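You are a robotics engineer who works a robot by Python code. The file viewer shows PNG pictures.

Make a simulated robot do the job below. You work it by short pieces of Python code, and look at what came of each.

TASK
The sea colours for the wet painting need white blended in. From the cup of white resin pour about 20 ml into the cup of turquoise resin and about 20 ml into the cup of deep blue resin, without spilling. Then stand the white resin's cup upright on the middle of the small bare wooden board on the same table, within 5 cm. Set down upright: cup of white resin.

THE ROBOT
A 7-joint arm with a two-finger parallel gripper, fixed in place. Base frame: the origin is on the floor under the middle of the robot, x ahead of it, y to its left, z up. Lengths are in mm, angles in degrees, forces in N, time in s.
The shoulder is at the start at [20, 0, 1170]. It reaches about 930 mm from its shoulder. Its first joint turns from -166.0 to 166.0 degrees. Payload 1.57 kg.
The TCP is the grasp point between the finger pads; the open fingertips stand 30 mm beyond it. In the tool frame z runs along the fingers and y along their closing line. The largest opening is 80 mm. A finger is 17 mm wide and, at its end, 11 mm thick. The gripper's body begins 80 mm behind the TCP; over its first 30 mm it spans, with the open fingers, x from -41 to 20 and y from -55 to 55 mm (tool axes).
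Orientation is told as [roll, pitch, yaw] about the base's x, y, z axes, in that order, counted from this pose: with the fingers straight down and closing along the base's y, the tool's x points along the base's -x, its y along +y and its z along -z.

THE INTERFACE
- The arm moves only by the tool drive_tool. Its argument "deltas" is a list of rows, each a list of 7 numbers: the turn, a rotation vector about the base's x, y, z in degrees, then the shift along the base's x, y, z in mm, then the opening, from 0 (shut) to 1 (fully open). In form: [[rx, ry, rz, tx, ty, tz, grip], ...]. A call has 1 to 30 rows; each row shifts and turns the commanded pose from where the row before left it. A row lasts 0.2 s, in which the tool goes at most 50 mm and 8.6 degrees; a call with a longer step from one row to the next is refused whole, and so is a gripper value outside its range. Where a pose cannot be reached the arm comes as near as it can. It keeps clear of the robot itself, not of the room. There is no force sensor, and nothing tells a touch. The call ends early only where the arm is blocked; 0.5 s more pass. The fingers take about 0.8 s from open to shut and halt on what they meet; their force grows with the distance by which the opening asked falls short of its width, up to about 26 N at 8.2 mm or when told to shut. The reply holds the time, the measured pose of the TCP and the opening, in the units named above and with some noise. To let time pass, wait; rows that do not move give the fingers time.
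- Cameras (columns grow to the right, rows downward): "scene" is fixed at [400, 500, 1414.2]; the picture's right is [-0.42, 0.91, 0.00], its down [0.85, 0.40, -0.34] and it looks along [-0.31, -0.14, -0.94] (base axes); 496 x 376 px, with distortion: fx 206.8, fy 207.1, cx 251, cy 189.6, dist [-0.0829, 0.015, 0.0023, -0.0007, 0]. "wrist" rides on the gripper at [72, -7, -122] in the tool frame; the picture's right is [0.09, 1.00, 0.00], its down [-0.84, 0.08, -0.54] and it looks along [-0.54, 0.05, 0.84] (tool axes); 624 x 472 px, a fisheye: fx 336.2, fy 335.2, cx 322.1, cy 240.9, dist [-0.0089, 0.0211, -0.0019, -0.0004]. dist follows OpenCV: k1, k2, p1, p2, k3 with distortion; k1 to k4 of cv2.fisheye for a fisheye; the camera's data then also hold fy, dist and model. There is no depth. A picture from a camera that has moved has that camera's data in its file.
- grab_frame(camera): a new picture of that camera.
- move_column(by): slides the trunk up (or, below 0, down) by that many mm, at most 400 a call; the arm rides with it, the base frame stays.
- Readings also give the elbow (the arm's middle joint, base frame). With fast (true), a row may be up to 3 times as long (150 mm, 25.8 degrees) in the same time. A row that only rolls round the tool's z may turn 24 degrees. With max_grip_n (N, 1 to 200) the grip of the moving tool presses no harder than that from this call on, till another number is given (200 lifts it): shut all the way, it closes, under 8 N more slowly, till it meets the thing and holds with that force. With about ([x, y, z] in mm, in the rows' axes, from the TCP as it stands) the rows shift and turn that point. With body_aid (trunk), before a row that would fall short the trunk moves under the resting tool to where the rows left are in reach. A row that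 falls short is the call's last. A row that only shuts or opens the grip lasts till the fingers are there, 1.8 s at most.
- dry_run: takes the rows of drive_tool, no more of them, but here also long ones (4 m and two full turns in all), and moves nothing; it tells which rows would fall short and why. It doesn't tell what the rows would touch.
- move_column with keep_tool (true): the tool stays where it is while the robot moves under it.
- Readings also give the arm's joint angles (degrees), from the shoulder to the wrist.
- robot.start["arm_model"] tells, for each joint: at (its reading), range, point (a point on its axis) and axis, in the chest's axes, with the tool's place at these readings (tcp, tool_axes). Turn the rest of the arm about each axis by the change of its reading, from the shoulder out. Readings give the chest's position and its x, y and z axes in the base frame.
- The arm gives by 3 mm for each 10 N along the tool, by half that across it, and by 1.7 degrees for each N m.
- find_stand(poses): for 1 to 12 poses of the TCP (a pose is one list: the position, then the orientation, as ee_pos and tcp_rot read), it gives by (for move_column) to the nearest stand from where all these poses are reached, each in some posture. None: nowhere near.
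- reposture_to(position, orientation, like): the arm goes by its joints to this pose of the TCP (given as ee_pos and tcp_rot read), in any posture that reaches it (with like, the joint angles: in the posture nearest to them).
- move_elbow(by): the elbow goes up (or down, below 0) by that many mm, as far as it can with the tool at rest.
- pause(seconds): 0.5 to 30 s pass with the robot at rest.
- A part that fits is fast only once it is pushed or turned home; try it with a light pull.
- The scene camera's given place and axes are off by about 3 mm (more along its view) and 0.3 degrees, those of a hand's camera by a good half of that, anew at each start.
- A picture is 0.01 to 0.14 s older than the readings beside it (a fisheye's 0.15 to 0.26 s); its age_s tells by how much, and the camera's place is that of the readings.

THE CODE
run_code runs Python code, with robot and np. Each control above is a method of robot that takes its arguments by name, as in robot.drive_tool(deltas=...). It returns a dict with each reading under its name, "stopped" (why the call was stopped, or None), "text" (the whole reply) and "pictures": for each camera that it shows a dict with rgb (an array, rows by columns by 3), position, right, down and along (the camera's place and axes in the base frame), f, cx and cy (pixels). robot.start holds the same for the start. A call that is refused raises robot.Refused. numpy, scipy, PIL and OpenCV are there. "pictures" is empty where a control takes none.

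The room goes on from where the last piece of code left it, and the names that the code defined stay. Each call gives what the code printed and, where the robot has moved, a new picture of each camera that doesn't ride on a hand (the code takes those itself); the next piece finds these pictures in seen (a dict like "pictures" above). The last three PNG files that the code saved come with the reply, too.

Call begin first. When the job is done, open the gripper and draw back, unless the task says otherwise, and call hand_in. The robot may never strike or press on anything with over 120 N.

Request:
begin()

```text
The code runs in /workdir/runs/start0.
clock: 0.0
ee_pos: [214.6, 357.5, 1110.5]
tcp_rot: [-0.1, 0.0, 0.0]
finger_gap: 80.1
joint angles: [-56.3, 13.1, 5.8, 113.8, -1.7, 53.1, 62.9]
elbow: [79.1, 97.6, 1513.7]
trunk travel left (down, up): [-350.0, 130.0]
chest position: [0.1, -0.2, 1170.2]
chest axes: [[1.0, 0.0, 0.0], [0.0, 1.0, 0.0], [0.0, 0.0, 1.0]]
at 0 s; pictures: scene
```

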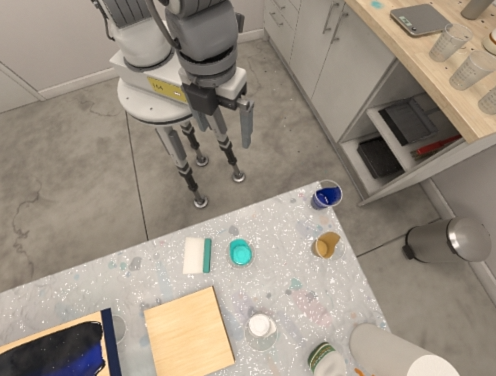

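```python
import cv2, json
from PIL import Image
st=robot.start
for k,v in st.items():
    if k!='pictures': print(k, v)
p=st['pictures']['scene']
print({k:v for k,v in p.items() if k!='rgb'})
im=Image.fromarray(p['rgb']); im.resize((496*3,376*3),Image.LANCZOS).save('s0.png')
r=robot.grab_frame(camera='wrist')
w=r['pictures']['wrist']
print({k:v for k,v in w.items() if k!='rgb'})
Image.fromarray(w['rgb']).resize((624*2,472*2),Image.LANCZOS).save('w0.png')
```

```text
stopped None
text clock: 0.0
ee_pos: [214.6, 357.5, 1110.5]
tcp_rot: [-0.1, 0.0, 0.0]
finger_gap: 80.1
joint angles: [-56.3, 13.1, 5.8, 113.8, -1.7, 53.1, 62.9]
elbow: [79.1, 97.6, 1513.7]
trunk travel left (down, up): [-350.0, 130.0]
chest position: [0.1, -0.2, 1170.2]
chest axes: [[1.0, 0.0, 0.0], [0.0, 1.0, 0.0], [0.0, 0.0, 1.0]]
clock 0.0
ee_pos [214.6, 357.5, 1110.5]
tcp_rot [-0.1, 0.0, 0.0]
finger_gap 80.1
joint angles [-56.3, 13.1, 5.8, 113.8, -1.7, 53.1, 62.9]
elbow [79.1, 97.6, 1513.7]
trunk travel left (down, up) [-350.0, 130.0]
chest position [0.1, -0.2, 1170.2]
chest axes [[1.0, 0.0, 0.0], [0.0, 1.0, 0.0], [0.0, 0.0, 1.0]]
arm_model {'at': [-56.25, 13.11, 5.79, 113.82, -1.65, 53.14, 62.88], 'range': [[-164.0, 164.0], [-84.0, 118.0], [-147.0, 147.0], [2.0, 147.0], [-164.0, 164.0], [-115.0, 115.0], [-172.0, 172.0]], 'point': [[20.0, 0.0, -140.0], [20.0, 0.0, 0.0], [33.6, 20.4, 105.2], [80.9, 97.3, 342.9], [130.8, 192.6, 305.0], [215.2, 357.3, 166.3], [215.2, 357.3, 96.3]], 'axis': [[0.0, 0.0, -1.0], [-0.8315, 0.5555, 0.0], [0.126, 0.1885, 0.974], [-0.8818, 0.4711, 0.0229], [0.3649, 0.7121, -0.5998], [-0.8901, 0.4558, -0.0002], [0.0002, -0.0001, -1.0]], 'slides': [False, False, False, False, False, False, False], 'tcp': [215.2, 357.3, -58.7], 'tool_axes': [[-1.0, 0.0, -0.0002], [0.0, 1.0, -0.0001],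 [0.0002, -0.0001, -1.0]]}
{'position': array([ 400. ,  500. , 1414.2]), 'right': array([-0.4241,  0.9056,  0.    ]), 'down': array([ 0.8512,  0.3987, -0.3413]), 'along': array([-0.3091, -0.1448, -0.94  ]), 'f': 206.8, 'cx': 251.0, 'cy': 189.6, 'fy': 207.1, 'dist': array([-0.0829,  0.015 ,  0.0023, -0.0007,  0.    ]), 'model': 'radial', 'age_s': 0.038}
{'position': array([ 142.7,  350.8, 1233.3]), 'right': array([-0.091 ,  0.9958, -0.0018]), 'down': array([0.8371, 0.0775, 0.5416]), 'along': array([ 0.5395,  0.0479, -0.8407]), 'f': 336.2, 'cx': 322.1, 'cy': 240.9, 'fy': 335.2, 'dist': array([-0.0089,  0.0211, -0.0019, -0.0004]), 'model': 'fisheye', 'age_s': 0.222}
at 0 s; pictures: s0.png, w0.png
```

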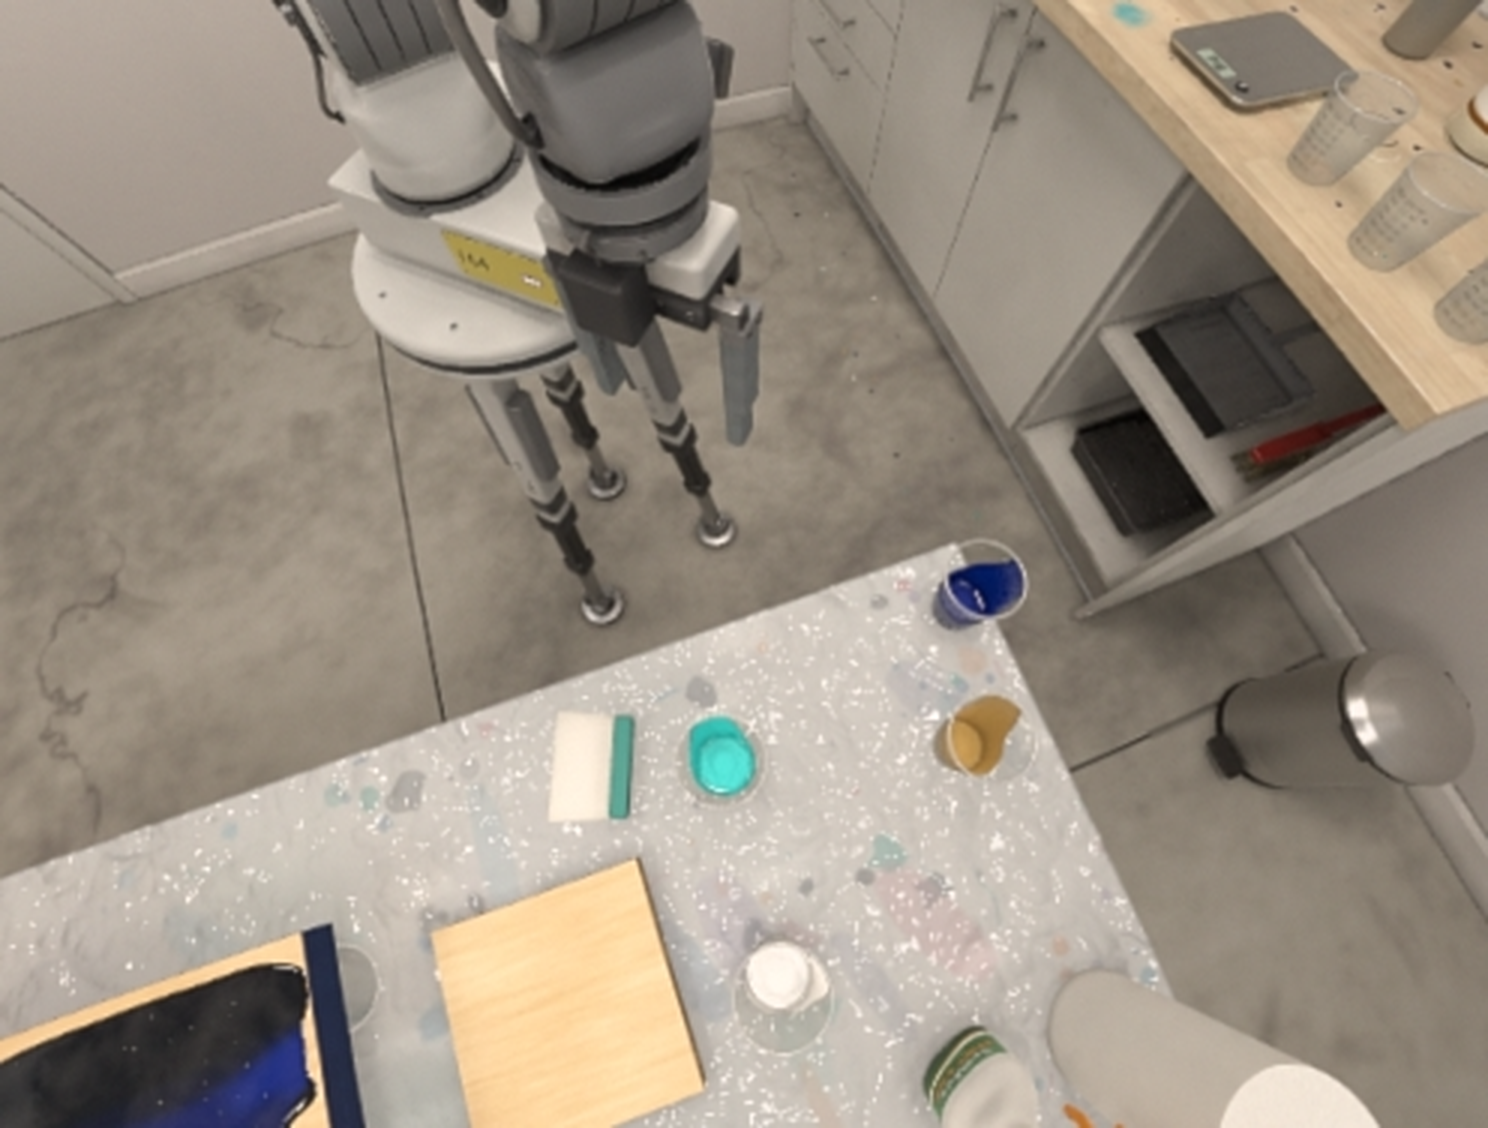

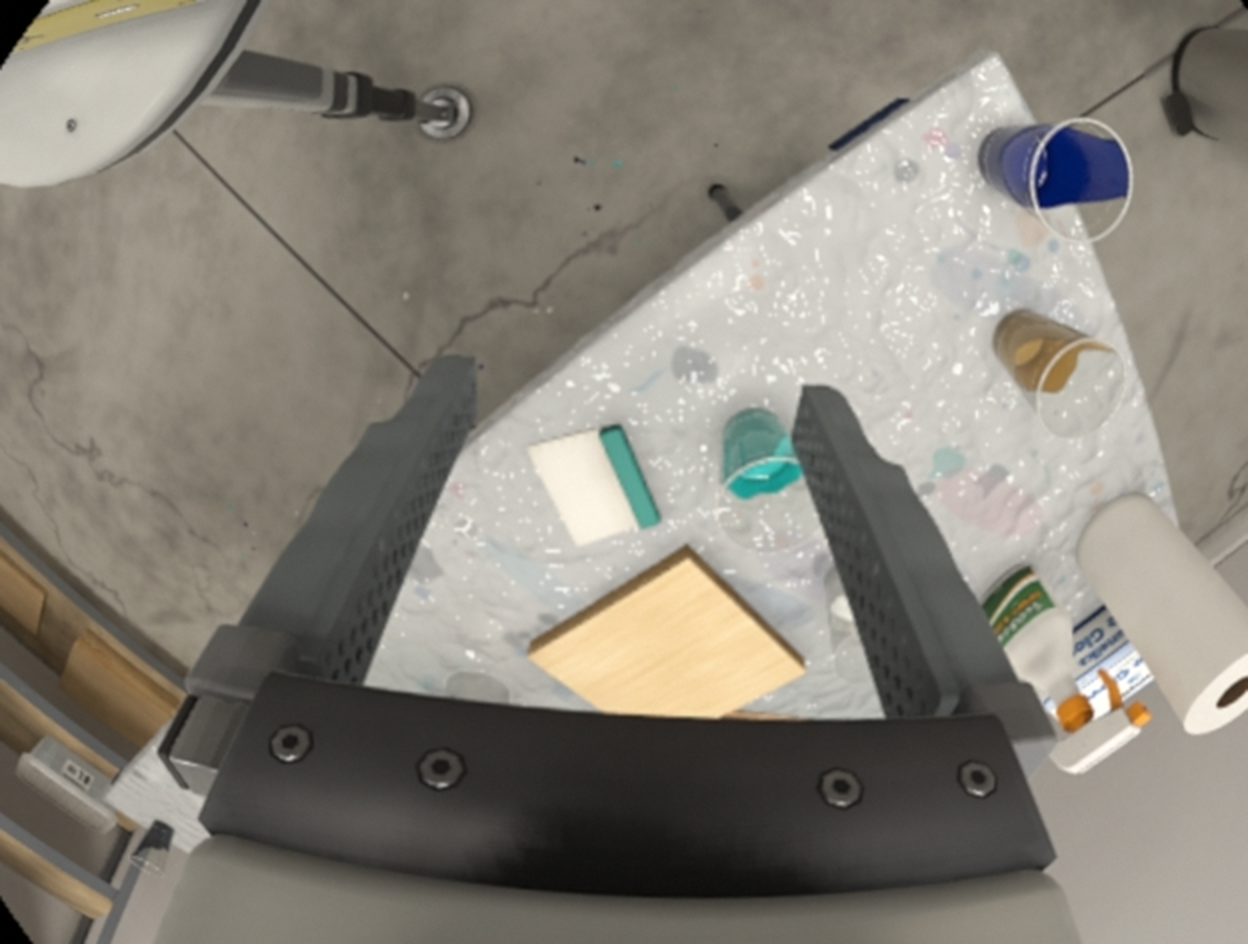

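```python
from scipy.spatial.transform import Rotation as Rot
from scipy.optimize import least_squares
np.set_printoptions(precision=1,suppress=True,linewidth=160)
def Kof(c): return np.array([[c['f'],0,c['cx']],[0,c['fy'],c['cy']],[0,0,1.]])
def Rc(c):
    M=np.array([c['right'],c['down'],c['along']],float).T
    u,s,vt=np.linalg.svd(M); return u@vt
def ray(c,uv):
    pts=np.array(uv,float).reshape(-1,1,2)
    if c['model']=='fisheye':
        x=(pts[:,0,0]-c['cx'])/c['f']; y=(pts[:,0,1]-c['cy'])/c['fy']
        rd=np.hypot(x,y); th=rd.copy(); k=c['dist']
        for _ in range(20):
            f=th*(1+k[0]*th**2+k[1]*th**4+k[2]*th**6+k[3]*th**8)-rd
            df=1+3*k[0]*th**2+5*k[1]*th**4+7*k[2]*th**6+9*k[3]*th**8
            th-=f/df
        s=np.sin(th)/np.maximum(rd,1e-9)
        d=np.stack([x*s,y*s,np.cos(th)],1)
    else:
        n=cv2.undistortPointsIter(pts,Kof(c),np.array(c['dist']),None,None,(3,100,1e-9))[:,0]
        d=np.c_[n,np.ones(len(n))]; d/=np.linalg.norm(d,axis=1)[:,None]
    d=d@Rc(c).T
    return d[0] if np.ndim(uv)==1 else d
def proj(c,P):
    P=np.array(P,float); Q=(P.reshape(-1,3)-c['position'])@Rc(c)
    if c['model']=='fisheye':
        r=np.hypot(Q[:,0],Q[:,1]); th=np.arctan2(r,Q[:,2]); k=c['dist']
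        td=th*(1+k[0]*th**2+k[1]*th**4+k[2]*th**6+k[3]*th**8)
        uv=np.stack([c['cx']+c['f']*td*Q[:,0]/np.maximum(r,1e-9),c['cy']+c['fy']*td*Q[:,1]/np.maximum(r,1e-9)],1)
    else:
        uv=cv2.projectPoints(Q,np.zeros(3),np.zeros(3),Kof(c),np.array(c['dist']))[0][:,0]
    return uv[0] if P.ndim==1 else uv
def onz(c,uv,z):
    d=ray(c,uv); t=(z-c['position'][2])/d[...,2]
    return c['position']+d*np.array(t)[...,None]
def tri(obs):
    A=np.zeros((3,3));b=np.zeros(3)
    for c,uv in obs:
        d=ray(c,uv);M=np.eye(3)-np.outer(d,d);A+=M;b+=M@c['position']
    P=np.linalg.solve(A,b)
    return P,[float(np.round(np.linalg.norm(proj(c,P)-uv),1)) for c,uv in obs]
S0=p;W0=w
def s3(u,v): return np.array([(u+.5)/3-.5,(v+.5)/3-.5])
def w2(u,v): return np.array([(u+.5)/2-.5,(v+.5)/2-.5])
for n,a,b in [('table corner',(958,543),(996,52)),('board c1',(638,860),(689,548)),('board c2',(432,931),(529,652)),('board c3',(703,1086),(805,667)),('blue rim',(984,582),(1080,179)),('sponge',(632,717),(620,426)),('spot',(700,690),(692,364)),('gold rim',(990,740),(1079,387)),('spot2',(886,851),(947,461)),('turq rim',(724,765),(770,505))]:
    print(n,*tri([(S0,s3(*a)),(W0,w2(*b))]))
```

```text
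table corner [ 58.  595.8 759.7] [0.9, 2.1]
board c1 [503.6 423.8 770.6] [0.7, 1.1]
board c2 [641.6 281.6 782.6] [0.4, 0.6]
board c3 [641.2 562.5 782.2] [0.7, 0.9]
blue rim [136.4 618.1 860. ] [0.3, 0.7]
sponge [386.6 354.8 774. ] [0.6, 1.1]
spot [332.  404.4 768.3] [0.6, 1.2]
gold rim [274.2 668.7 860.2] [0.4, 0.8]
spot2 [395.5 637.8 766.5] [0.5, 0.8]
turq rim [391.6 463.  858.8] [1.6, 3.0]
at 0 s; pictures: none, as the robot has not moved
```

```python
print(onz(S0,s3(783,1000),860),onz(S0,s3(778,975),775), onz(S0,s3(1110,1020),762),onz(S0,s3(1300,1130),1000),onz(S0,s3(965,1070),762))
R0=np.diag([-1.,1,-1])
def rpy2R(r): return Rot.from_euler('xyz',r,degrees=True).as_matrix()@R0
def R2rpy(R): return Rot.from_matrix(R@R0.T).as_euler('xyz',degrees=True)
class St: pass
C=St(); C.p=np.array(st['ee_pos'],float); C.R=rpy2R(st['tcp_rot']); C.g=1.0; C.last=None
def show(r):
    print({k:r[k] for k in ['clock','ee_pos','tcp_rot','finger_gap','joint angles','elbow','stopped'] if k in r})
def rows_to(p,R,g=None,step=30,ang=6,n=None,p0=None,Rs=None,ease=False):
    p0=C.p if p0 is None else p0; Rs=C.R if Rs is None else Rs
    g=C.g if g is None else g
    d=np.array(p,float)-p0; rv=Rot.from_matrix(R@Rs.T).as_rotvec(degrees=True)
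    if n is None: n=int(max(1,np.ceil(np.linalg.norm(d)/step*(1.5 if ease else 1)),np.ceil(np.linalg.norm(rv)/ang*(1.5 if ease else 1))))
    s=np.linspace(0,1,n+1)
    if ease: s=3*s**2-2*s**3
    return [list(rv*f)+list(d*f)+[g] for f in np.diff(s)]
def drive(rows,**kw):
    r=None
    for i in range(0,len(rows),30):
        ch=[[float(x) for x in a] for a in rows[i:i+30]]
        r=robot.drive_tool(deltas=ch,**kw); C.last=r
        if r['stopped']:
            print('STOPPED',r['text']); C.p=np.array(r['ee_pos'],float); C.R=rpy2R(r['tcp_rot']); raise RuntimeError('stopped')
        for a in ch:
            C.p=C.p+np.array(a[3:6]); C.R=Rot.from_rotvec(a[:3],degrees=True).as_matrix()@C.R; C.g=a[6]
    return r
def go(p,R=None,g=None,step=30,ang=6,ease=False,n=None,quiet=False,**kw):
    R=C.R if R is None else R
    r=drive(rows_to(p,R,g,step,ang,n=n,ease=ease),**kw)
    if not quiet: show(r)
    return r
V={}
def snap(name,cam='wrist',sc=2,save=True,wait=0):
    if wait: robot.pause(seconds=wait)
    r=robot.grab_frame(camera=cam); c=r['pictures'][cam]; V[name]=c
    if save: Image.fromarray(c['rgb']).resize((c['rgb'].shape[1]*sc,c['rgb'].shape[0]*sc),Image.BICUBIC).save(name+'.png')
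    return c
r=go([330,470,1080],rpy2R([0,0,0]))
print(r['text'], r['pictures'].keys())
snap('w1',wait=0.5)
```

```text
[531.1 586.6 860. ] [534.5 587.3 775. ] [447.4 889.4 762. ] [ 440.4  869.3 1000. ] [539.  776.5 762. ]
{'clock': 1.8, 'ee_pos': [329.7, 469.9, 1080.7], 'tcp_rot': [-0.2, 0.1, 0.0], 'finger_gap': 80.1, 'joint angles': [-53.7, 37.7, 4.4, 80.2, -3.1, 62.3, 58.6], 'elbow': [163.8, 202.5, 1435.2], 'stopped': None}
clock: 1.8
ee_pos: [329.7, 469.9, 1080.7]
tcp_rot: [-0.2, 0.1, 0.0]
finger_gap: 80.1
joint angles: [-53.7, 37.7, 4.4, 80.2, -3.1, 62.3, 58.6]
elbow: [163.8, 202.5, 1435.2]
joints allow a turn about the tool's z of: [150.0, -260.0]
trunk travel left (down, up): [-350.0, 130.0]
chest position: [0.0, -0.3, 1170.2]
chest axes: [[1.0, 0.0, 0.0001], [0.0, 1.0, 0.0001], [-0.0001, -0.0001, 1.0]] dict_keys([])
at 2 s; pictures: scene, w1.png
```

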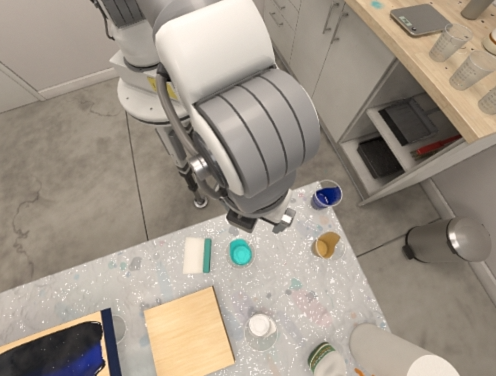

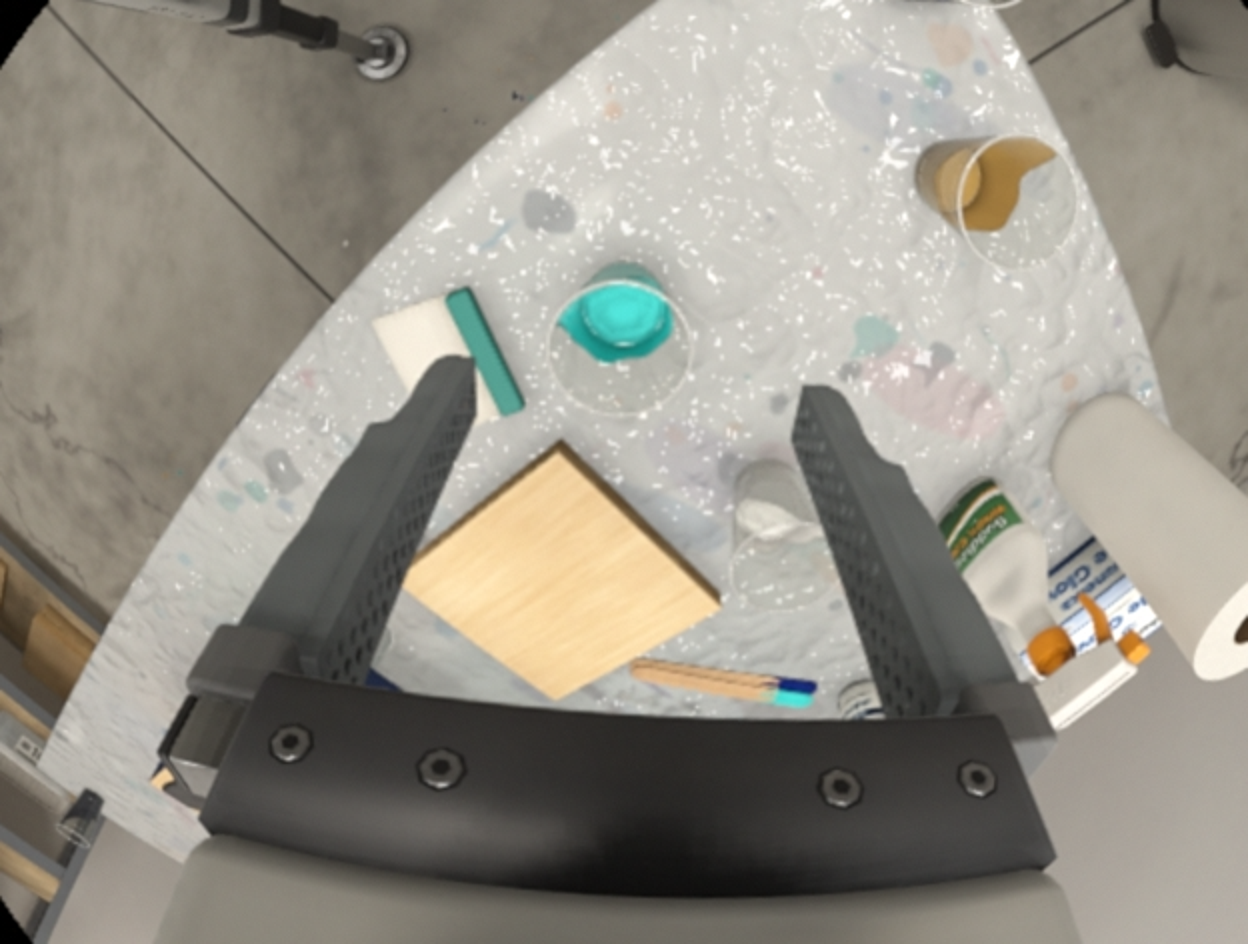

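```python
go([400,540,980])
snap('w2',wait=0.5)
go([500,585,950])
snap('w3',wait=0.5)
```

```text
{'clock': 3.7, 'ee_pos': [400.3, 540.4, 980.1], 'tcp_rot': [-0.2, 0.0, 0.0], 'finger_gap': 80.1, 'joint angles': [-53.3, 62.3, 3.7, 50.9, -3.6, 67.0, 56.5], 'elbow': [220.0, 270.0, 1305.7], 'stopped': None}
{'clock': 5.3, 'ee_pos': [444.5, 559.8, 966.1], 'tcp_rot': [0.0, 0.0, 0.0], 'finger_gap': 80.1, 'joint angles': [-52.5, 84.8, 3.6, 7.1, -3.6, 88.0, 52.9], 'elbow': [238.5, 287.8, 1166.6], 'stopped': None}
at 6 s; pictures: scene, w2.png, w3.png
```

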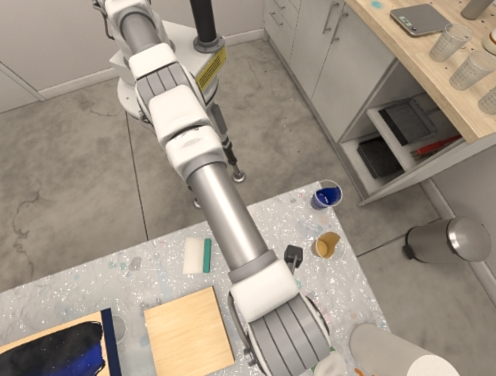

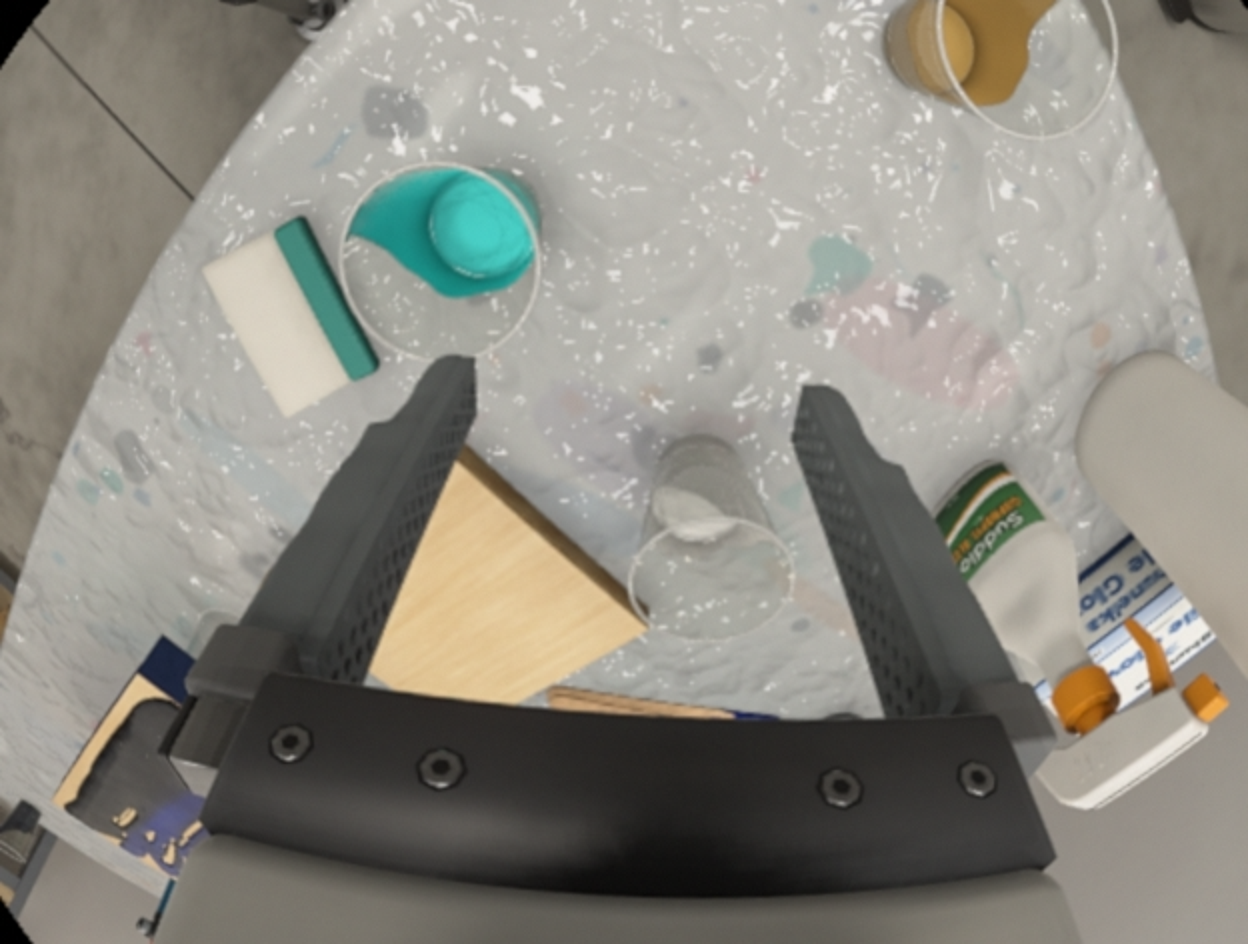

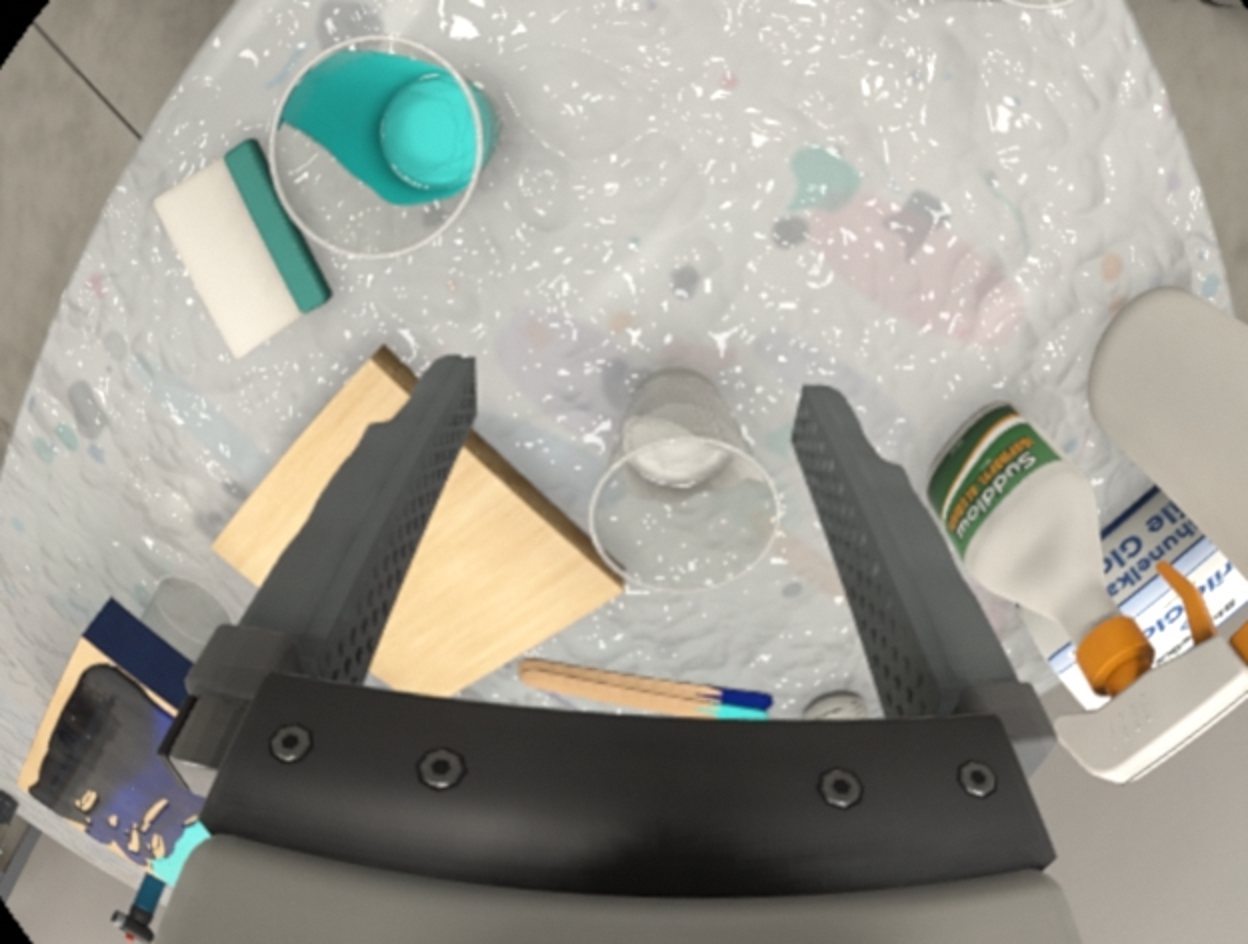

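```python
print(C.last['text']); print(C.last.keys())
def sync(r=None):
    r=r or robot.pause(seconds=0.5)
    C.p=np.array(r['ee_pos'],float); C.R=rpy2R(r['tcp_rot']); C.last=r; return r
sync()
def drive(rows,**kw):
    r=None
    for i in range(0,len(rows),30):
        ch=[[float(x) for x in a] for a in rows[i:i+30]]
        r=robot.drive_tool(deltas=ch,**kw); C.last=r
        for a in ch:
            C.p=C.p+np.array(a[3:6]); C.R=Rot.from_rotvec(a[:3],degrees=True).as_matrix()@C.R; C.g=a[6]
        e=np.linalg.norm(C.p-r['ee_pos']); ea=np.degrees(Rot.from_matrix(rpy2R(r['tcp_rot'])@C.R.T).magnitude())
        if r['stopped'] or e>5 or ea>3:
            print('SHORT/STOPPED',e,ea,r['text']); C.p=np.array(r['ee_pos'],float); C.R=rpy2R(r['tcp_rot']); raise RuntimeError('stopped')
    return r
go([330,470,980])
AM=st['arm_model']; q0=np.array(AM['at']); RNG=np.array(AM['range']); PT=np.array(AM['point']); AX=np.array(AM['axis']); AX/=np.linalg.norm(AX,axis=1)[:,None]
def fk(q,chest=1170.2,full=False):
    R=np.eye(3);t=np.zeros(3);pts=[]
    for i in range(7):
        pts.append(R@PT[i]+t)
        Ri=Rot.from_rotvec(AX[i]*np.radians(q[i]-q0[i])).as_matrix()
        t=R@(PT[i]-Ri@PT[i])+t; R=R@Ri
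    P=R@np.array(AM['tcp'])+t+[0,0,chest]; RR=R@np.array(AM['tool_axes']).T
    if full: return P,RR,np.array(pts)+[0,0,chest]
    return P,RR
print(fk(C.last['joint angles'],full=True))
snap('w4',wait=0.5)
```

```text
clock: 5.3
ee_pos: [444.5, 559.8, 966.1]
tcp_rot: [0.0, 0.0, 0.0]
finger_gap: 80.1
joint angles: [-52.5, 84.8, 3.6, 7.1, -3.6, 88.0, 52.9]
elbow: [238.5, 287.8, 1166.6]
out of reach, approached as far as the arm can: row 2 (row 2: the arm is stretched; short by 4.0 mm and 0.0 degrees)
joints allow a turn about the tool's z of: [120.0, -220.0]
trunk travel left (down, up): [-350.0, 130.0]
chest position: [0.1, -0.3, 1170.5]
chest axes: [[1.0, 0.0, 0.0], [0.0, 1.0, 0.0002], [0.0, -0.0002, 1.0]]
dict_keys(['stopped', 'text', 'clock', 'ee_pos', 'tcp_rot', 'finger_gap', 'joint angles', 'elbow', 'out of reach, approached as far as the arm can', "joints allow a turn about the tool's z of", 'trunk travel left (down, up)', 'chest position', 'chest axes', 'pictures'])
{'clock': 8.3, 'ee_pos': [332.1, 469.6, 981.6], 'tcp_rot': [0.0, -0.1, 0.0], 'finger_gap': 80.1, 'joint angles': [-53.7, 45.7, 4.1, 84.4, -3.9, 49.9, 59.1], 'elbow': [182.6, 228.3, 1397.5], 'stopped': None}
(array([332.5, 469.7, 980. ]), array([[-1.,  0.,  0.],
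       [ 0.,  1.,  0.],
       [-0.,  0., -1.]]), array([[  20. ,    0. , 1030.2],
       [  20. ,    0. , 1170.2],
       [  65.8,   62.3, 1245.6],
       [ 184.6,  228.2, 1397.2],
       [ 240.8,  317.4, 1353.5],
       [ 332. ,  469.4, 1205. ],
       [ 332.2,  469.5, 1135. ]]))
at 9 s; pictures: scene, w4.png
```

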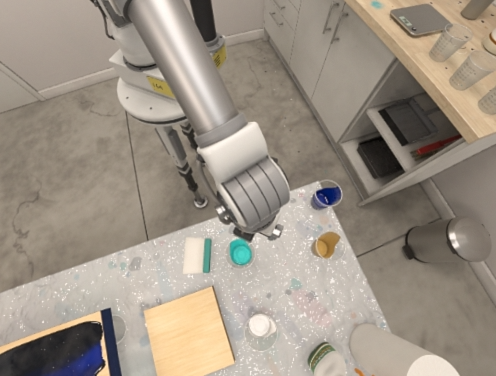

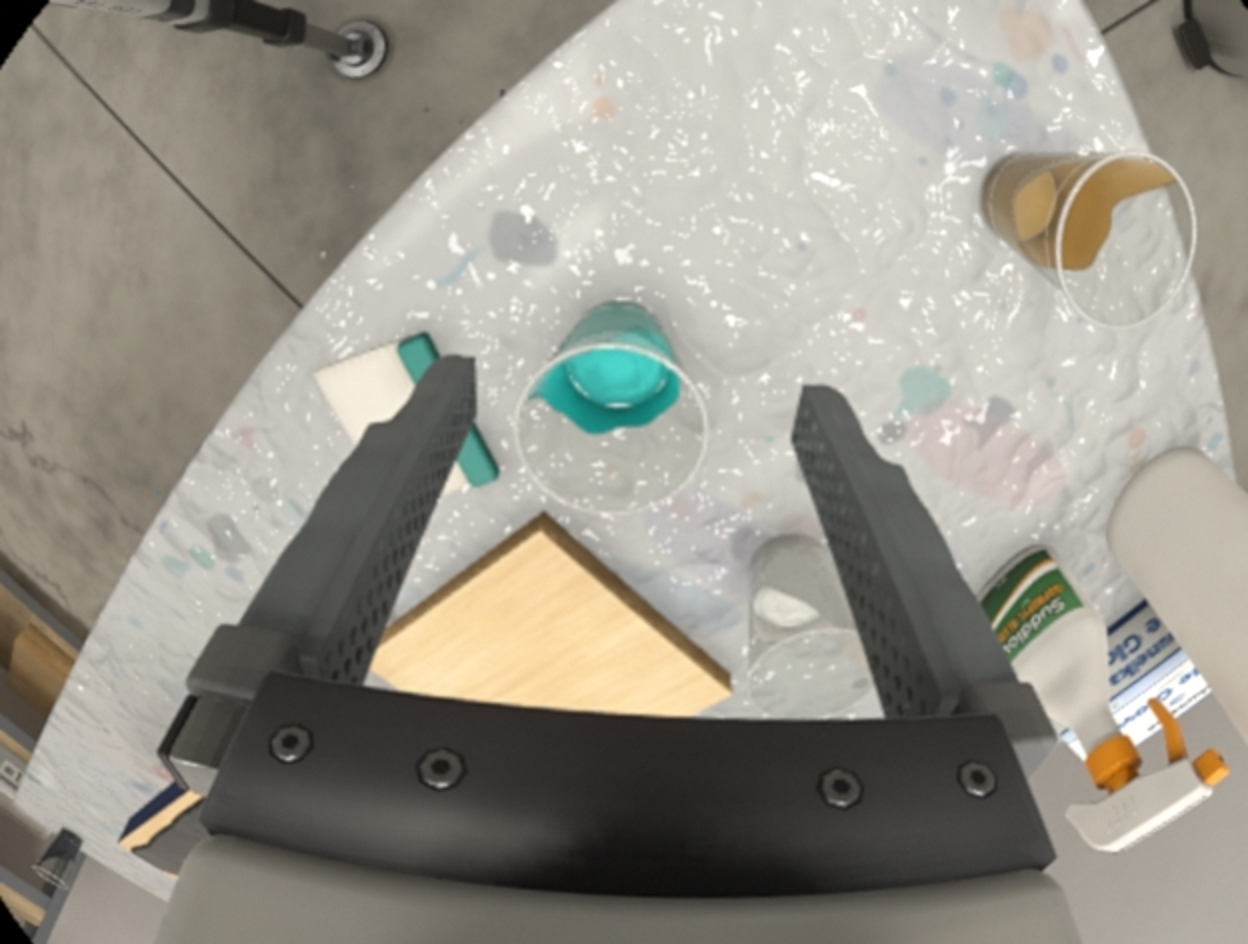

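```python
go([130,560,980])
snap('w5',wait=0.5)
go([40,600,960])
snap('w6',wait=0.5)
```

```text
{'clock': 10.9, 'ee_pos': [132.8, 560.3, 980.8], 'tcp_rot': [-0.2, -0.1, 0.0], 'finger_gap': 80.1, 'joint angles': [-76.2, 47.0, 3.9, 82.1, -3.8, 51.1, 81.2], 'elbow': [85.3, 278.2, 1392.4], 'stopped': None}
{'clock': 12.6, 'ee_pos': [41.5, 601.0, 960.1], 'tcp_rot': [-0.2, -0.1, 0.0], 'finger_gap': 80.1, 'joint angles': [-85.7, 53.1, 3.7, 73.6, -3.8, 53.6, 90.2], 'elbow': [41.0, 307.0, 1359.4], 'stopped': None}
at 13 s; pictures: scene, w5.png, w6.png
```

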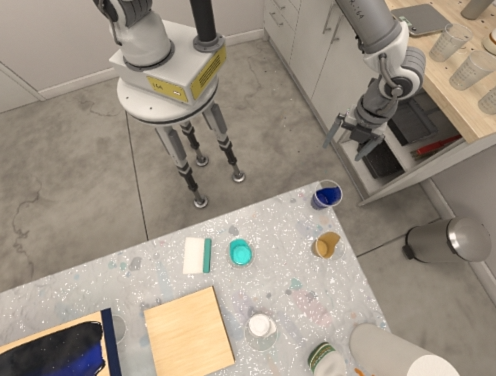

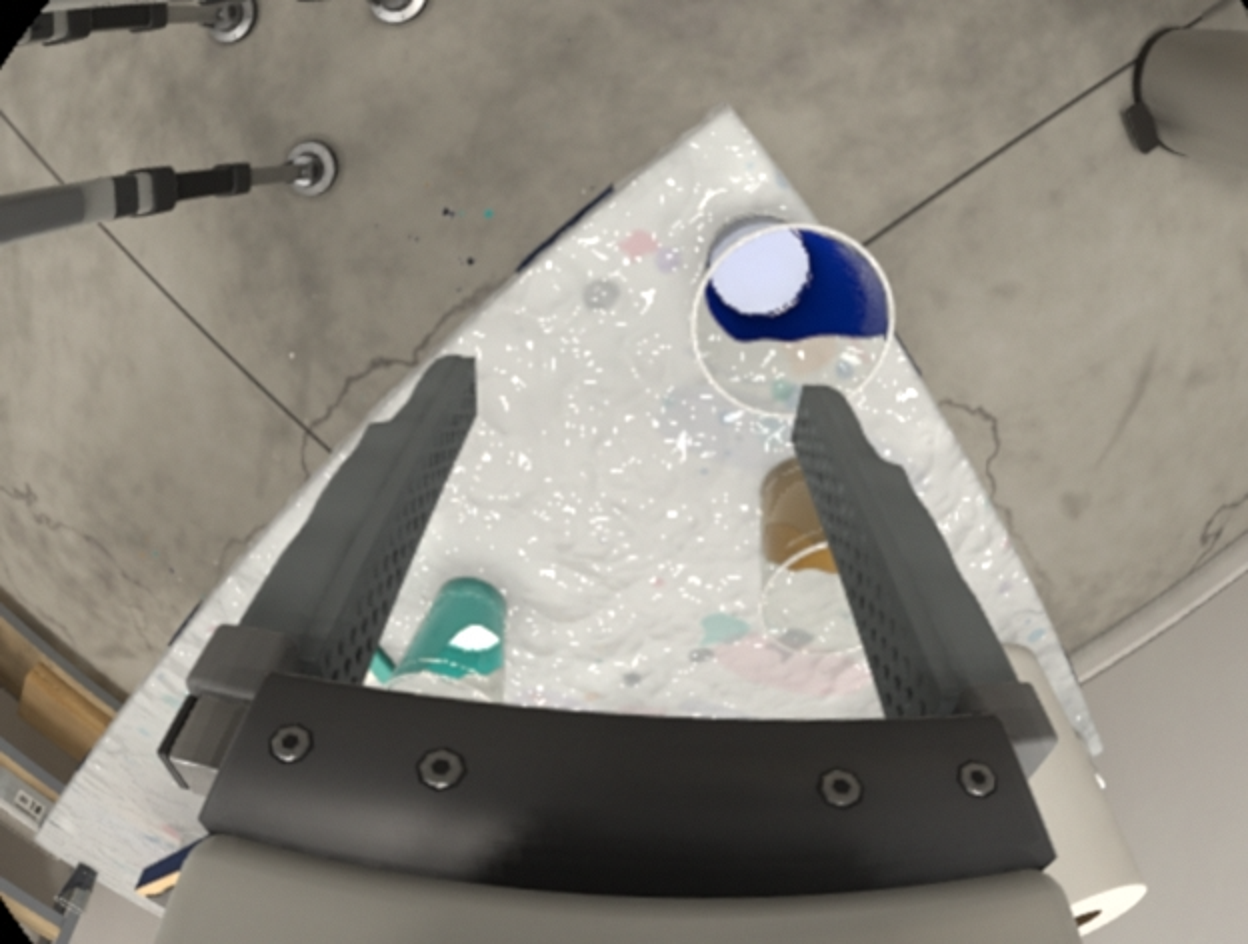

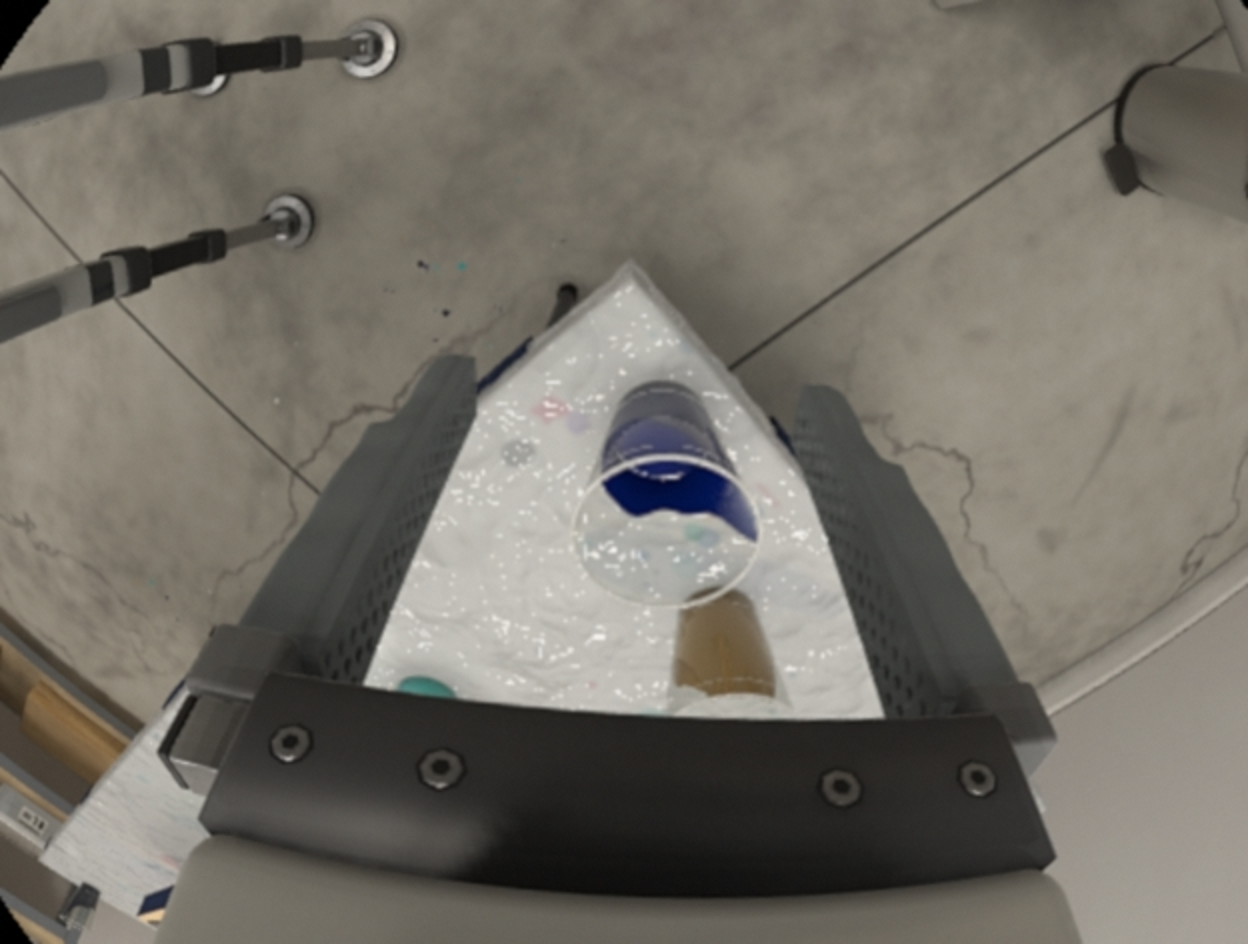

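```python
from scipy.ndimage import map_coordinates, gaussian_filter
V['w0']=W0; V['s0']=S0
def circ(cen,r,n=72,axis=None):
    a=np.linspace(0,2*np.pi,n,endpoint=False)
    if axis is None: u,v=np.array([1.,0,0]),np.array([0,1.,0])
    else:
        u=np.cross(axis,[0.3,0.5,0.81]);u/=np.linalg.norm(u);v=np.cross(axis,u)
    return np.array(cen)+r*(np.cos(a)[:,None]*u+np.sin(a)[:,None]*v)
def cres(c,uv,x):
    P=onz(c,uv,x[2]); e=np.hypot(P[:,0]-x[0],P[:,1]-x[1])-x[3]
    d=P[:,:2]-x[:2]; d/=np.linalg.norm(d,axis=1)[:,None]
    Q=np.c_[x[:2]+d*x[3],np.full(len(d),x[2])]; Tn=np.c_[-d[:,1],d[:,0],np.zeros(len(d))]
    q=proj(c,Q); t=proj(c,Q+Tn*0.2)-q; t/=np.linalg.norm(t,axis=1)[:,None]
    return (uv-q)[:,0]*t[:,1]-(uv-q)[:,1]*t[:,0]
def fitc(obs,x0):
    f=lambda x: np.concatenate([cres(V[n],np.array(uv),x) for n,uv in obs.items()])
    r=least_squares(f,x0,loss='soft_l1',f_scale=0.5); return r.x,{n:round(float(np.median(np.abs(cres(V[n],np.array(uv),r.x)))),2) for n,uv in obs.items()}
def ridge(c,x,w=3):
    g=c['rgb'].astype(float).min(2) ; g=gaussian_filter(g,0.6)
    q=proj(c,circ(x[:3],x[3],120)); t=np.roll(q,-1,0)-np.roll(q,1,0); t/=np.linalg.norm(t,axis=1)[:,None]; nn=np.c_[t[:,1],-t[:,0]]
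    s=np.arange(-w,w+.01,0.2); out=[]
    for a,b,tt in zip(q,nn,t):
        def sm(o): return np.mean([map_coordinates(g,[(a[1]+(s+o)*b[1]+k*tt[1]),(a[0]+(s+o)*b[0]+k*tt[0])],order=1) for k in (-1,0,1)],0)
        m=sm(0)-np.maximum(sm(2),sm(-2)); i=np.argmax(m)
        if m[i]>5 and 0<i<len(s)-1: out.append(a+s[i]*b)
    return np.array(out)
def W(*pts): return [w2(*a) for a in pts]
rims={'turq':({'w1':W((548,347),(692,347),(620,281),(620,415)),'w2':W((341,262),(540,262),(440,162)),'w3':W((272,147),(482,147),(377,37),(377,257)),'w4':W((517,430),(708,430),(612,345),(612,513))},[392,463,860,38]),
'white':({'w2':W((630,582),(794,577),(712,517),(712,640)),'w3':W((591,518),(780,512),(686,437),(686,588)),'w4':W((749,684),(820,629)),'w1':W((731,572),(790,608))},[533,587,860,38]),
'blue':({'w0':W((1030,182),(1131,178),(1078,119),(1084,241)),'w5':W((693,320),(893,318),(792,225),(780,414)),'w6':W((574,528),(760,533),(667,457),(667,606))},[136,618,860,38]),
'gold':({'w1':W((959,202),(1076,202),(1017,135),(1017,269)),'w4':W((1058,240),(1194,238),(1124,153),(1124,326)),'w0':W((1036,388),(1122,386),(1079,339),(1076,436))},[274,669,860,38])}
RIM={}
for k,(obs,x0) in rims.items():
    x,e=fitc(obs,np.array(x0,float)); print(k,x,e)
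    o2={n:ridge(V[n],x) for n in obs}; x,e=fitc(o2,x); print('  ',x,e,{n:len(v) for n,v in o2.items()}); RIM[k]=x
```

```text
turq [392.9 462.6 864.3  39.2] {'w1': 0.4, 'w2': 0.48, 'w3': 0.38, 'w4': 0.37}
   [392.9 462.1 864.3  39.1] {'w1': 0.5, 'w2': 0.46, 'w3': 0.35, 'w4': 0.32} {'w1': 103, 'w2': 104, 'w3': 114, 'w4': 106}
white [533.3 585.2 865.7  38.7] {'w2': 0.24, 'w3': 0.31, 'w4': 0.35, 'w1': 0.53}
   [534.2 585.1 866.5  38.7] {'w2': 0.34, 'w3': 0.35, 'w4': 0.51, 'w1': 0.88} {'w2': 69, 'w3': 86, 'w4': 40, 'w1': 39}
blue [137.  619.1 865.   38.6] {'w0': 0.89, 'w5': 0.34, 'w6': 0.42}
   [138.4 619.9 862.6  39.3] {'w0': 0.78, 'w5': 0.57, 'w6': 0.67} {'w0': 109, 'w5': 107, 'w6': 71}
gold [276.9 674.2 857.3  39.4] {'w1': 0.29, 'w4': 1.71, 'w0': 0.83}
   [276.1 669.8 865.6  39.3] {'w1': 0.38, 'w4': 0.84, 'w0': 1.02} {'w1': 64, 'w4': 59, 'w0': 53}
at 13 s; pictures: none, as the robot has not moved
```

```python
def Rae(az,el,roll=0):
    a,e=np.radians([az,el]); z=np.array([np.cos(a)*np.cos(e),np.sin(a)*np.cos(e),-np.sin(e)]); x=np.array([np.cos(a)*np.sin(e),np.sin(a)*np.sin(e),np.cos(e)])
    return np.c_[x,np.cross(z,x),z]@Rot.from_euler('z',roll,degrees=True).as_matrix()
def ik(P,R,qi,chest=1170.2,j3=0,lim=True):
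    def f(q):
        p_,R_=fk(q,chest); return np.r_[p_-P,Rot.from_matrix(R_@R.T).as_rotvec()*300,(q[2]-j3)*0.05]
    lo,hi=(RNG[:,0],RNG[:,1]) if lim else (RNG[:,0]-400,RNG[:,1]+400)
    r=least_squares(f,np.clip(qi,lo+.1,hi-.1),bounds=(lo,hi)); return r.x,float(np.linalg.norm(r.fun[:6]))
for ch in (1170,1070,970):
  for nm,P,az in [('grasp',[534,585,815],90),('grasp',[534,585,815],80),('board',[641,422,835],50),('board',[641,422,835],70),('turq',[393,462,930],90),('turq',[393,462,930],60),('blue',[137,619,930],110),('blue',[137,619,930],90)]:
    q,e=ik(np.array(P),Rae(az,20),[-45,60,0,60,90,60,90],ch,lim=False)
    print(ch,nm,az,q,round(e,1))
```

```text
1170 grasp 90 [-36.   98.9   0.   30.3  96.4  49.9  55. ] 0.0
1170 grasp 80 [-38.3  91.6   0.   47.4 116.   44.1  38.9] 0.0
1170 board 50 [-28.2  80.4   0.   71.6 150.2  44.7  14.4] 0.0
1170 board 70 [-22.2  85.5   0.   57.7 113.4  49.4  35.8] 0.0
1170 turq 90 [-33.9  59.1   0.  105.6 118.   62.1  14.4] 0.0
1170 turq 60 [-46.2  56.2   0.  118.  165.6  64.4   1.5] 0.0
1170 blue 110 [-65.8  59.7   0.  103.1 129.6  58.3  14. ] 0.0
1170 blue 90 [-74.   57.7   0.  110.8 162.4  59.    3.7] 0.0
1070 grasp 90 [-36.   80.6   0.   51.7  98.9  50.3  51.1] 0.0
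1070 grasp 80 [-38.3  75.9  -0.   62.7 115.6  43.9  39.4] 0.0
1070 board 50 [-28.2  66.2  -0.   82.2 148.3  41.6  17. ] 0.0
1070 board 70 [-22.2  71.1   0.   69.9 111.5  48.5  38.6] 0.0
1070 turq 90 [-33.9  44.6   0.  110.9 113.3  58.1  23.9] 0.0
1070 turq 60 [-46.2  40.   -0.  123.6 164.   54.2   4.7] 0.0
1070 blue 110 [-65.8  45.6   0.  108.4 124.8  52.9  22.6] 0.0
1070 blue 90 [-74.   42.7   0.  116.1 160.2  49.8   7.5] 0.0
970 grasp 90 [-36.   67.8   0.   60.1  95.3  49.8  56.7] 0.0
970 grasp 80 [-38.3  63.4   0.   69.9 110.4  41.8  46.5] 0.0
970 board 50 [-28.2  53.7  -0.   87.4 143.1  35.6  23.6] 0.0
970 board 70 [-22.2  59.   -0.   75.6 105.9  46.4  46.8] 0.0
970 turq 90 [-33.9  31.7  -0.  111.5 105.4  54.   38. ] 0.0
970 turq 60 [-46.2  25.   -0.  124.3 159.8  40.5  10.8] 0.0
970 blue 110 [-65.8  32.9   0.  109.  116.   46.8  36.2] 0.0
970 blue 90 [-74.   28.9   0.  116.7 154.9  37.7  14.8] 0.0
at 13 s; pictures: none, as the robot has not moved
```

```python
go([100,520,1100])
r=robot.move_column(by=-120,keep_tool=True); print(r['text']); sync(r)
CH=r['chest position'][2]
qa=np.array(r['joint angles'])
qb,e=ik(np.array([170,500,1050]),Rae(110,35),[-60,40,0,100,110,50,30],CH); print(qb,e)
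rows=[];pp,RR=C.p.copy(),C.R.copy()
N=28
for s in np.linspace(0,1,N+1)[1:]:
    P,R,pts=fk(qa+(qb-qa)*s,CH,True)
    if int(s*N+.5)%4==0: print(P,pts[5],pts[3])
    rows+=rows_to(P,R,p0=pp,Rs=RR,n=1); pp,RR=P,R
print(np.abs(np.array(rows)).max(0))
print(robot.dry_run(deltas=[[float(x) for x in a] for a in rows])['text'])
```

```text
{'clock': 14.7, 'ee_pos': [101.8, 519.7, 1100.2], 'tcp_rot': [0.0, 0.0, 0.0], 'finger_gap': 80.1, 'joint angles': [-78.1, 30.8, 4.2, 88.9, -2.4, 60.3, 82.9], 'elbow': [61.7, 212.5, 1463.2], 'stopped': None}
clock: 17.0
ee_pos: [101.4, 519.9, 1101.3]
tcp_rot: [0.0, 0.0, 0.0]
finger_gap: 80.1
joint angles: [-78.2, 25.6, 4.3, 76.2, -1.9, 78.2, 82.4]
elbow: [53.4, 182.3, 1362.6]
trunk travel left (down, up): [-230.0, 250.0]
chest position: [-0.7, -0.6, 1053.1]
chest axes: [[1.0, 0.0, 0.0], [0.0, 1.0, 0.0001], [0.0, -0.0001, 1.0]]
[-56.9  14.6   0.  119.9  84.4  41.2  60.1] 1.8941077132542506e-13
[  85.5  514.2 1084.2] [ 128.6  501.8 1304.7] [  63.4  172.3 1368. ]
[  74.9  512.5 1074.1] [ 153.9  480.1 1282.3] [  70.2  161.3 1372.8]
[  72.8  514.3 1069.7] [ 176.7  454.9 1260.2] [  75.8  150.1 1377.3]
[  81.5  517.5 1067.9] [ 196.5  426.5 1238.6] [  80.4  138.5 1381.6]
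[ 101.8  518.7 1065.8] [ 212.7  395.3 1217.8] [  83.9  126.9 1385.6]
[ 132.3  514.1 1060.5] [ 225.   361.9 1197.9] [  86.2  115.1 1389.4]
[ 170.  500. 1050.] [ 233.   326.8 1179. ] [  87.5  103.5 1393. ]
[1.  2.8 3.5 9.9 4.6 4.8 1. ]
every row is in reach
at 17 s; pictures: scene
```

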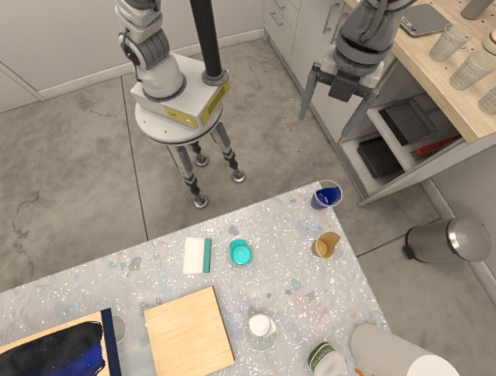

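```python
r=drive(rows); show(r)
snap('w7',wait=0.5)
```

```text
{'clock': 23.0, 'ee_pos': [170.5, 500.2, 1050.6], 'tcp_rot': [0.6, 54.8, -69.5], 'finger_gap': 80.1, 'joint angles': [-46.8, 14.8, 11.5, 119.9, 82.4, 38.2, 60.6], 'elbow': [97.4, 95.2, 1390.7], 'stopped': None}
at 24 s; pictures: scene, w7.png
```

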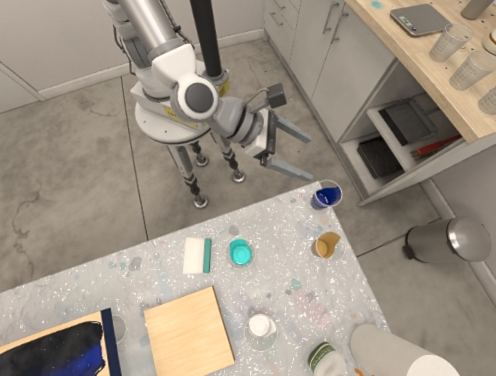

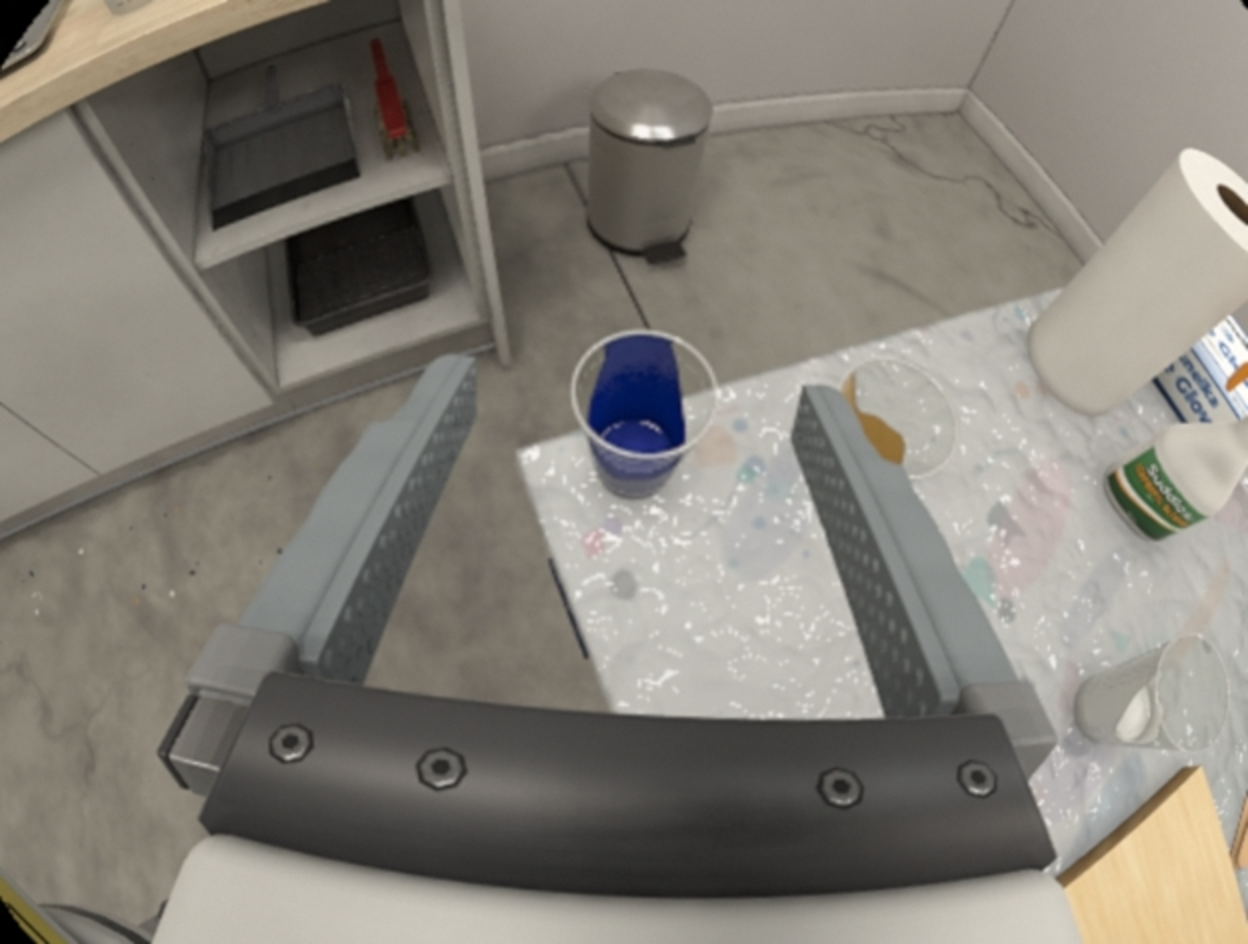

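```python
def dirv(az): return np.array([np.cos(np.radians(az)),np.sin(np.radians(az)),0])
B=np.array([137.5,619.5,0]);T=np.array([393,462.3,0]);Wc=np.array([534,585,0]);G=np.array([276,670,0]);Z=np.array([0,0,1.])
go(B-130*dirv(110)+930*Z,Rae(110,20))
go(B-95*dirv(110)+840*Z,Rae(110,12),step=20)
snap('b1',wait=0.5)
```

```text
{'clock': 25.0, 'ee_pos': [182.3, 496.5, 929.8], 'tcp_rot': [0.8, 70.3, -69.5], 'finger_gap': 80.1, 'joint angles': [-42.3, 37.0, 11.0, 125.7, 113.9, 56.0, 14.0], 'elbow': [196.3, 171.8, 1315.7], 'stopped': None}
{'clock': 26.4, 'ee_pos': [168.4, 530.6, 840.5], 'tcp_rot': [-0.2, 77.7, -70.2], 'finger_gap': 80.1, 'joint angles': [-44.8, 57.4, 11.7, 116.6, 120.5, 66.0, 0.6], 'elbow': [244.2, 229.3, 1216.9], 'stopped': None}
at 27 s; pictures: scene, b1.png
```

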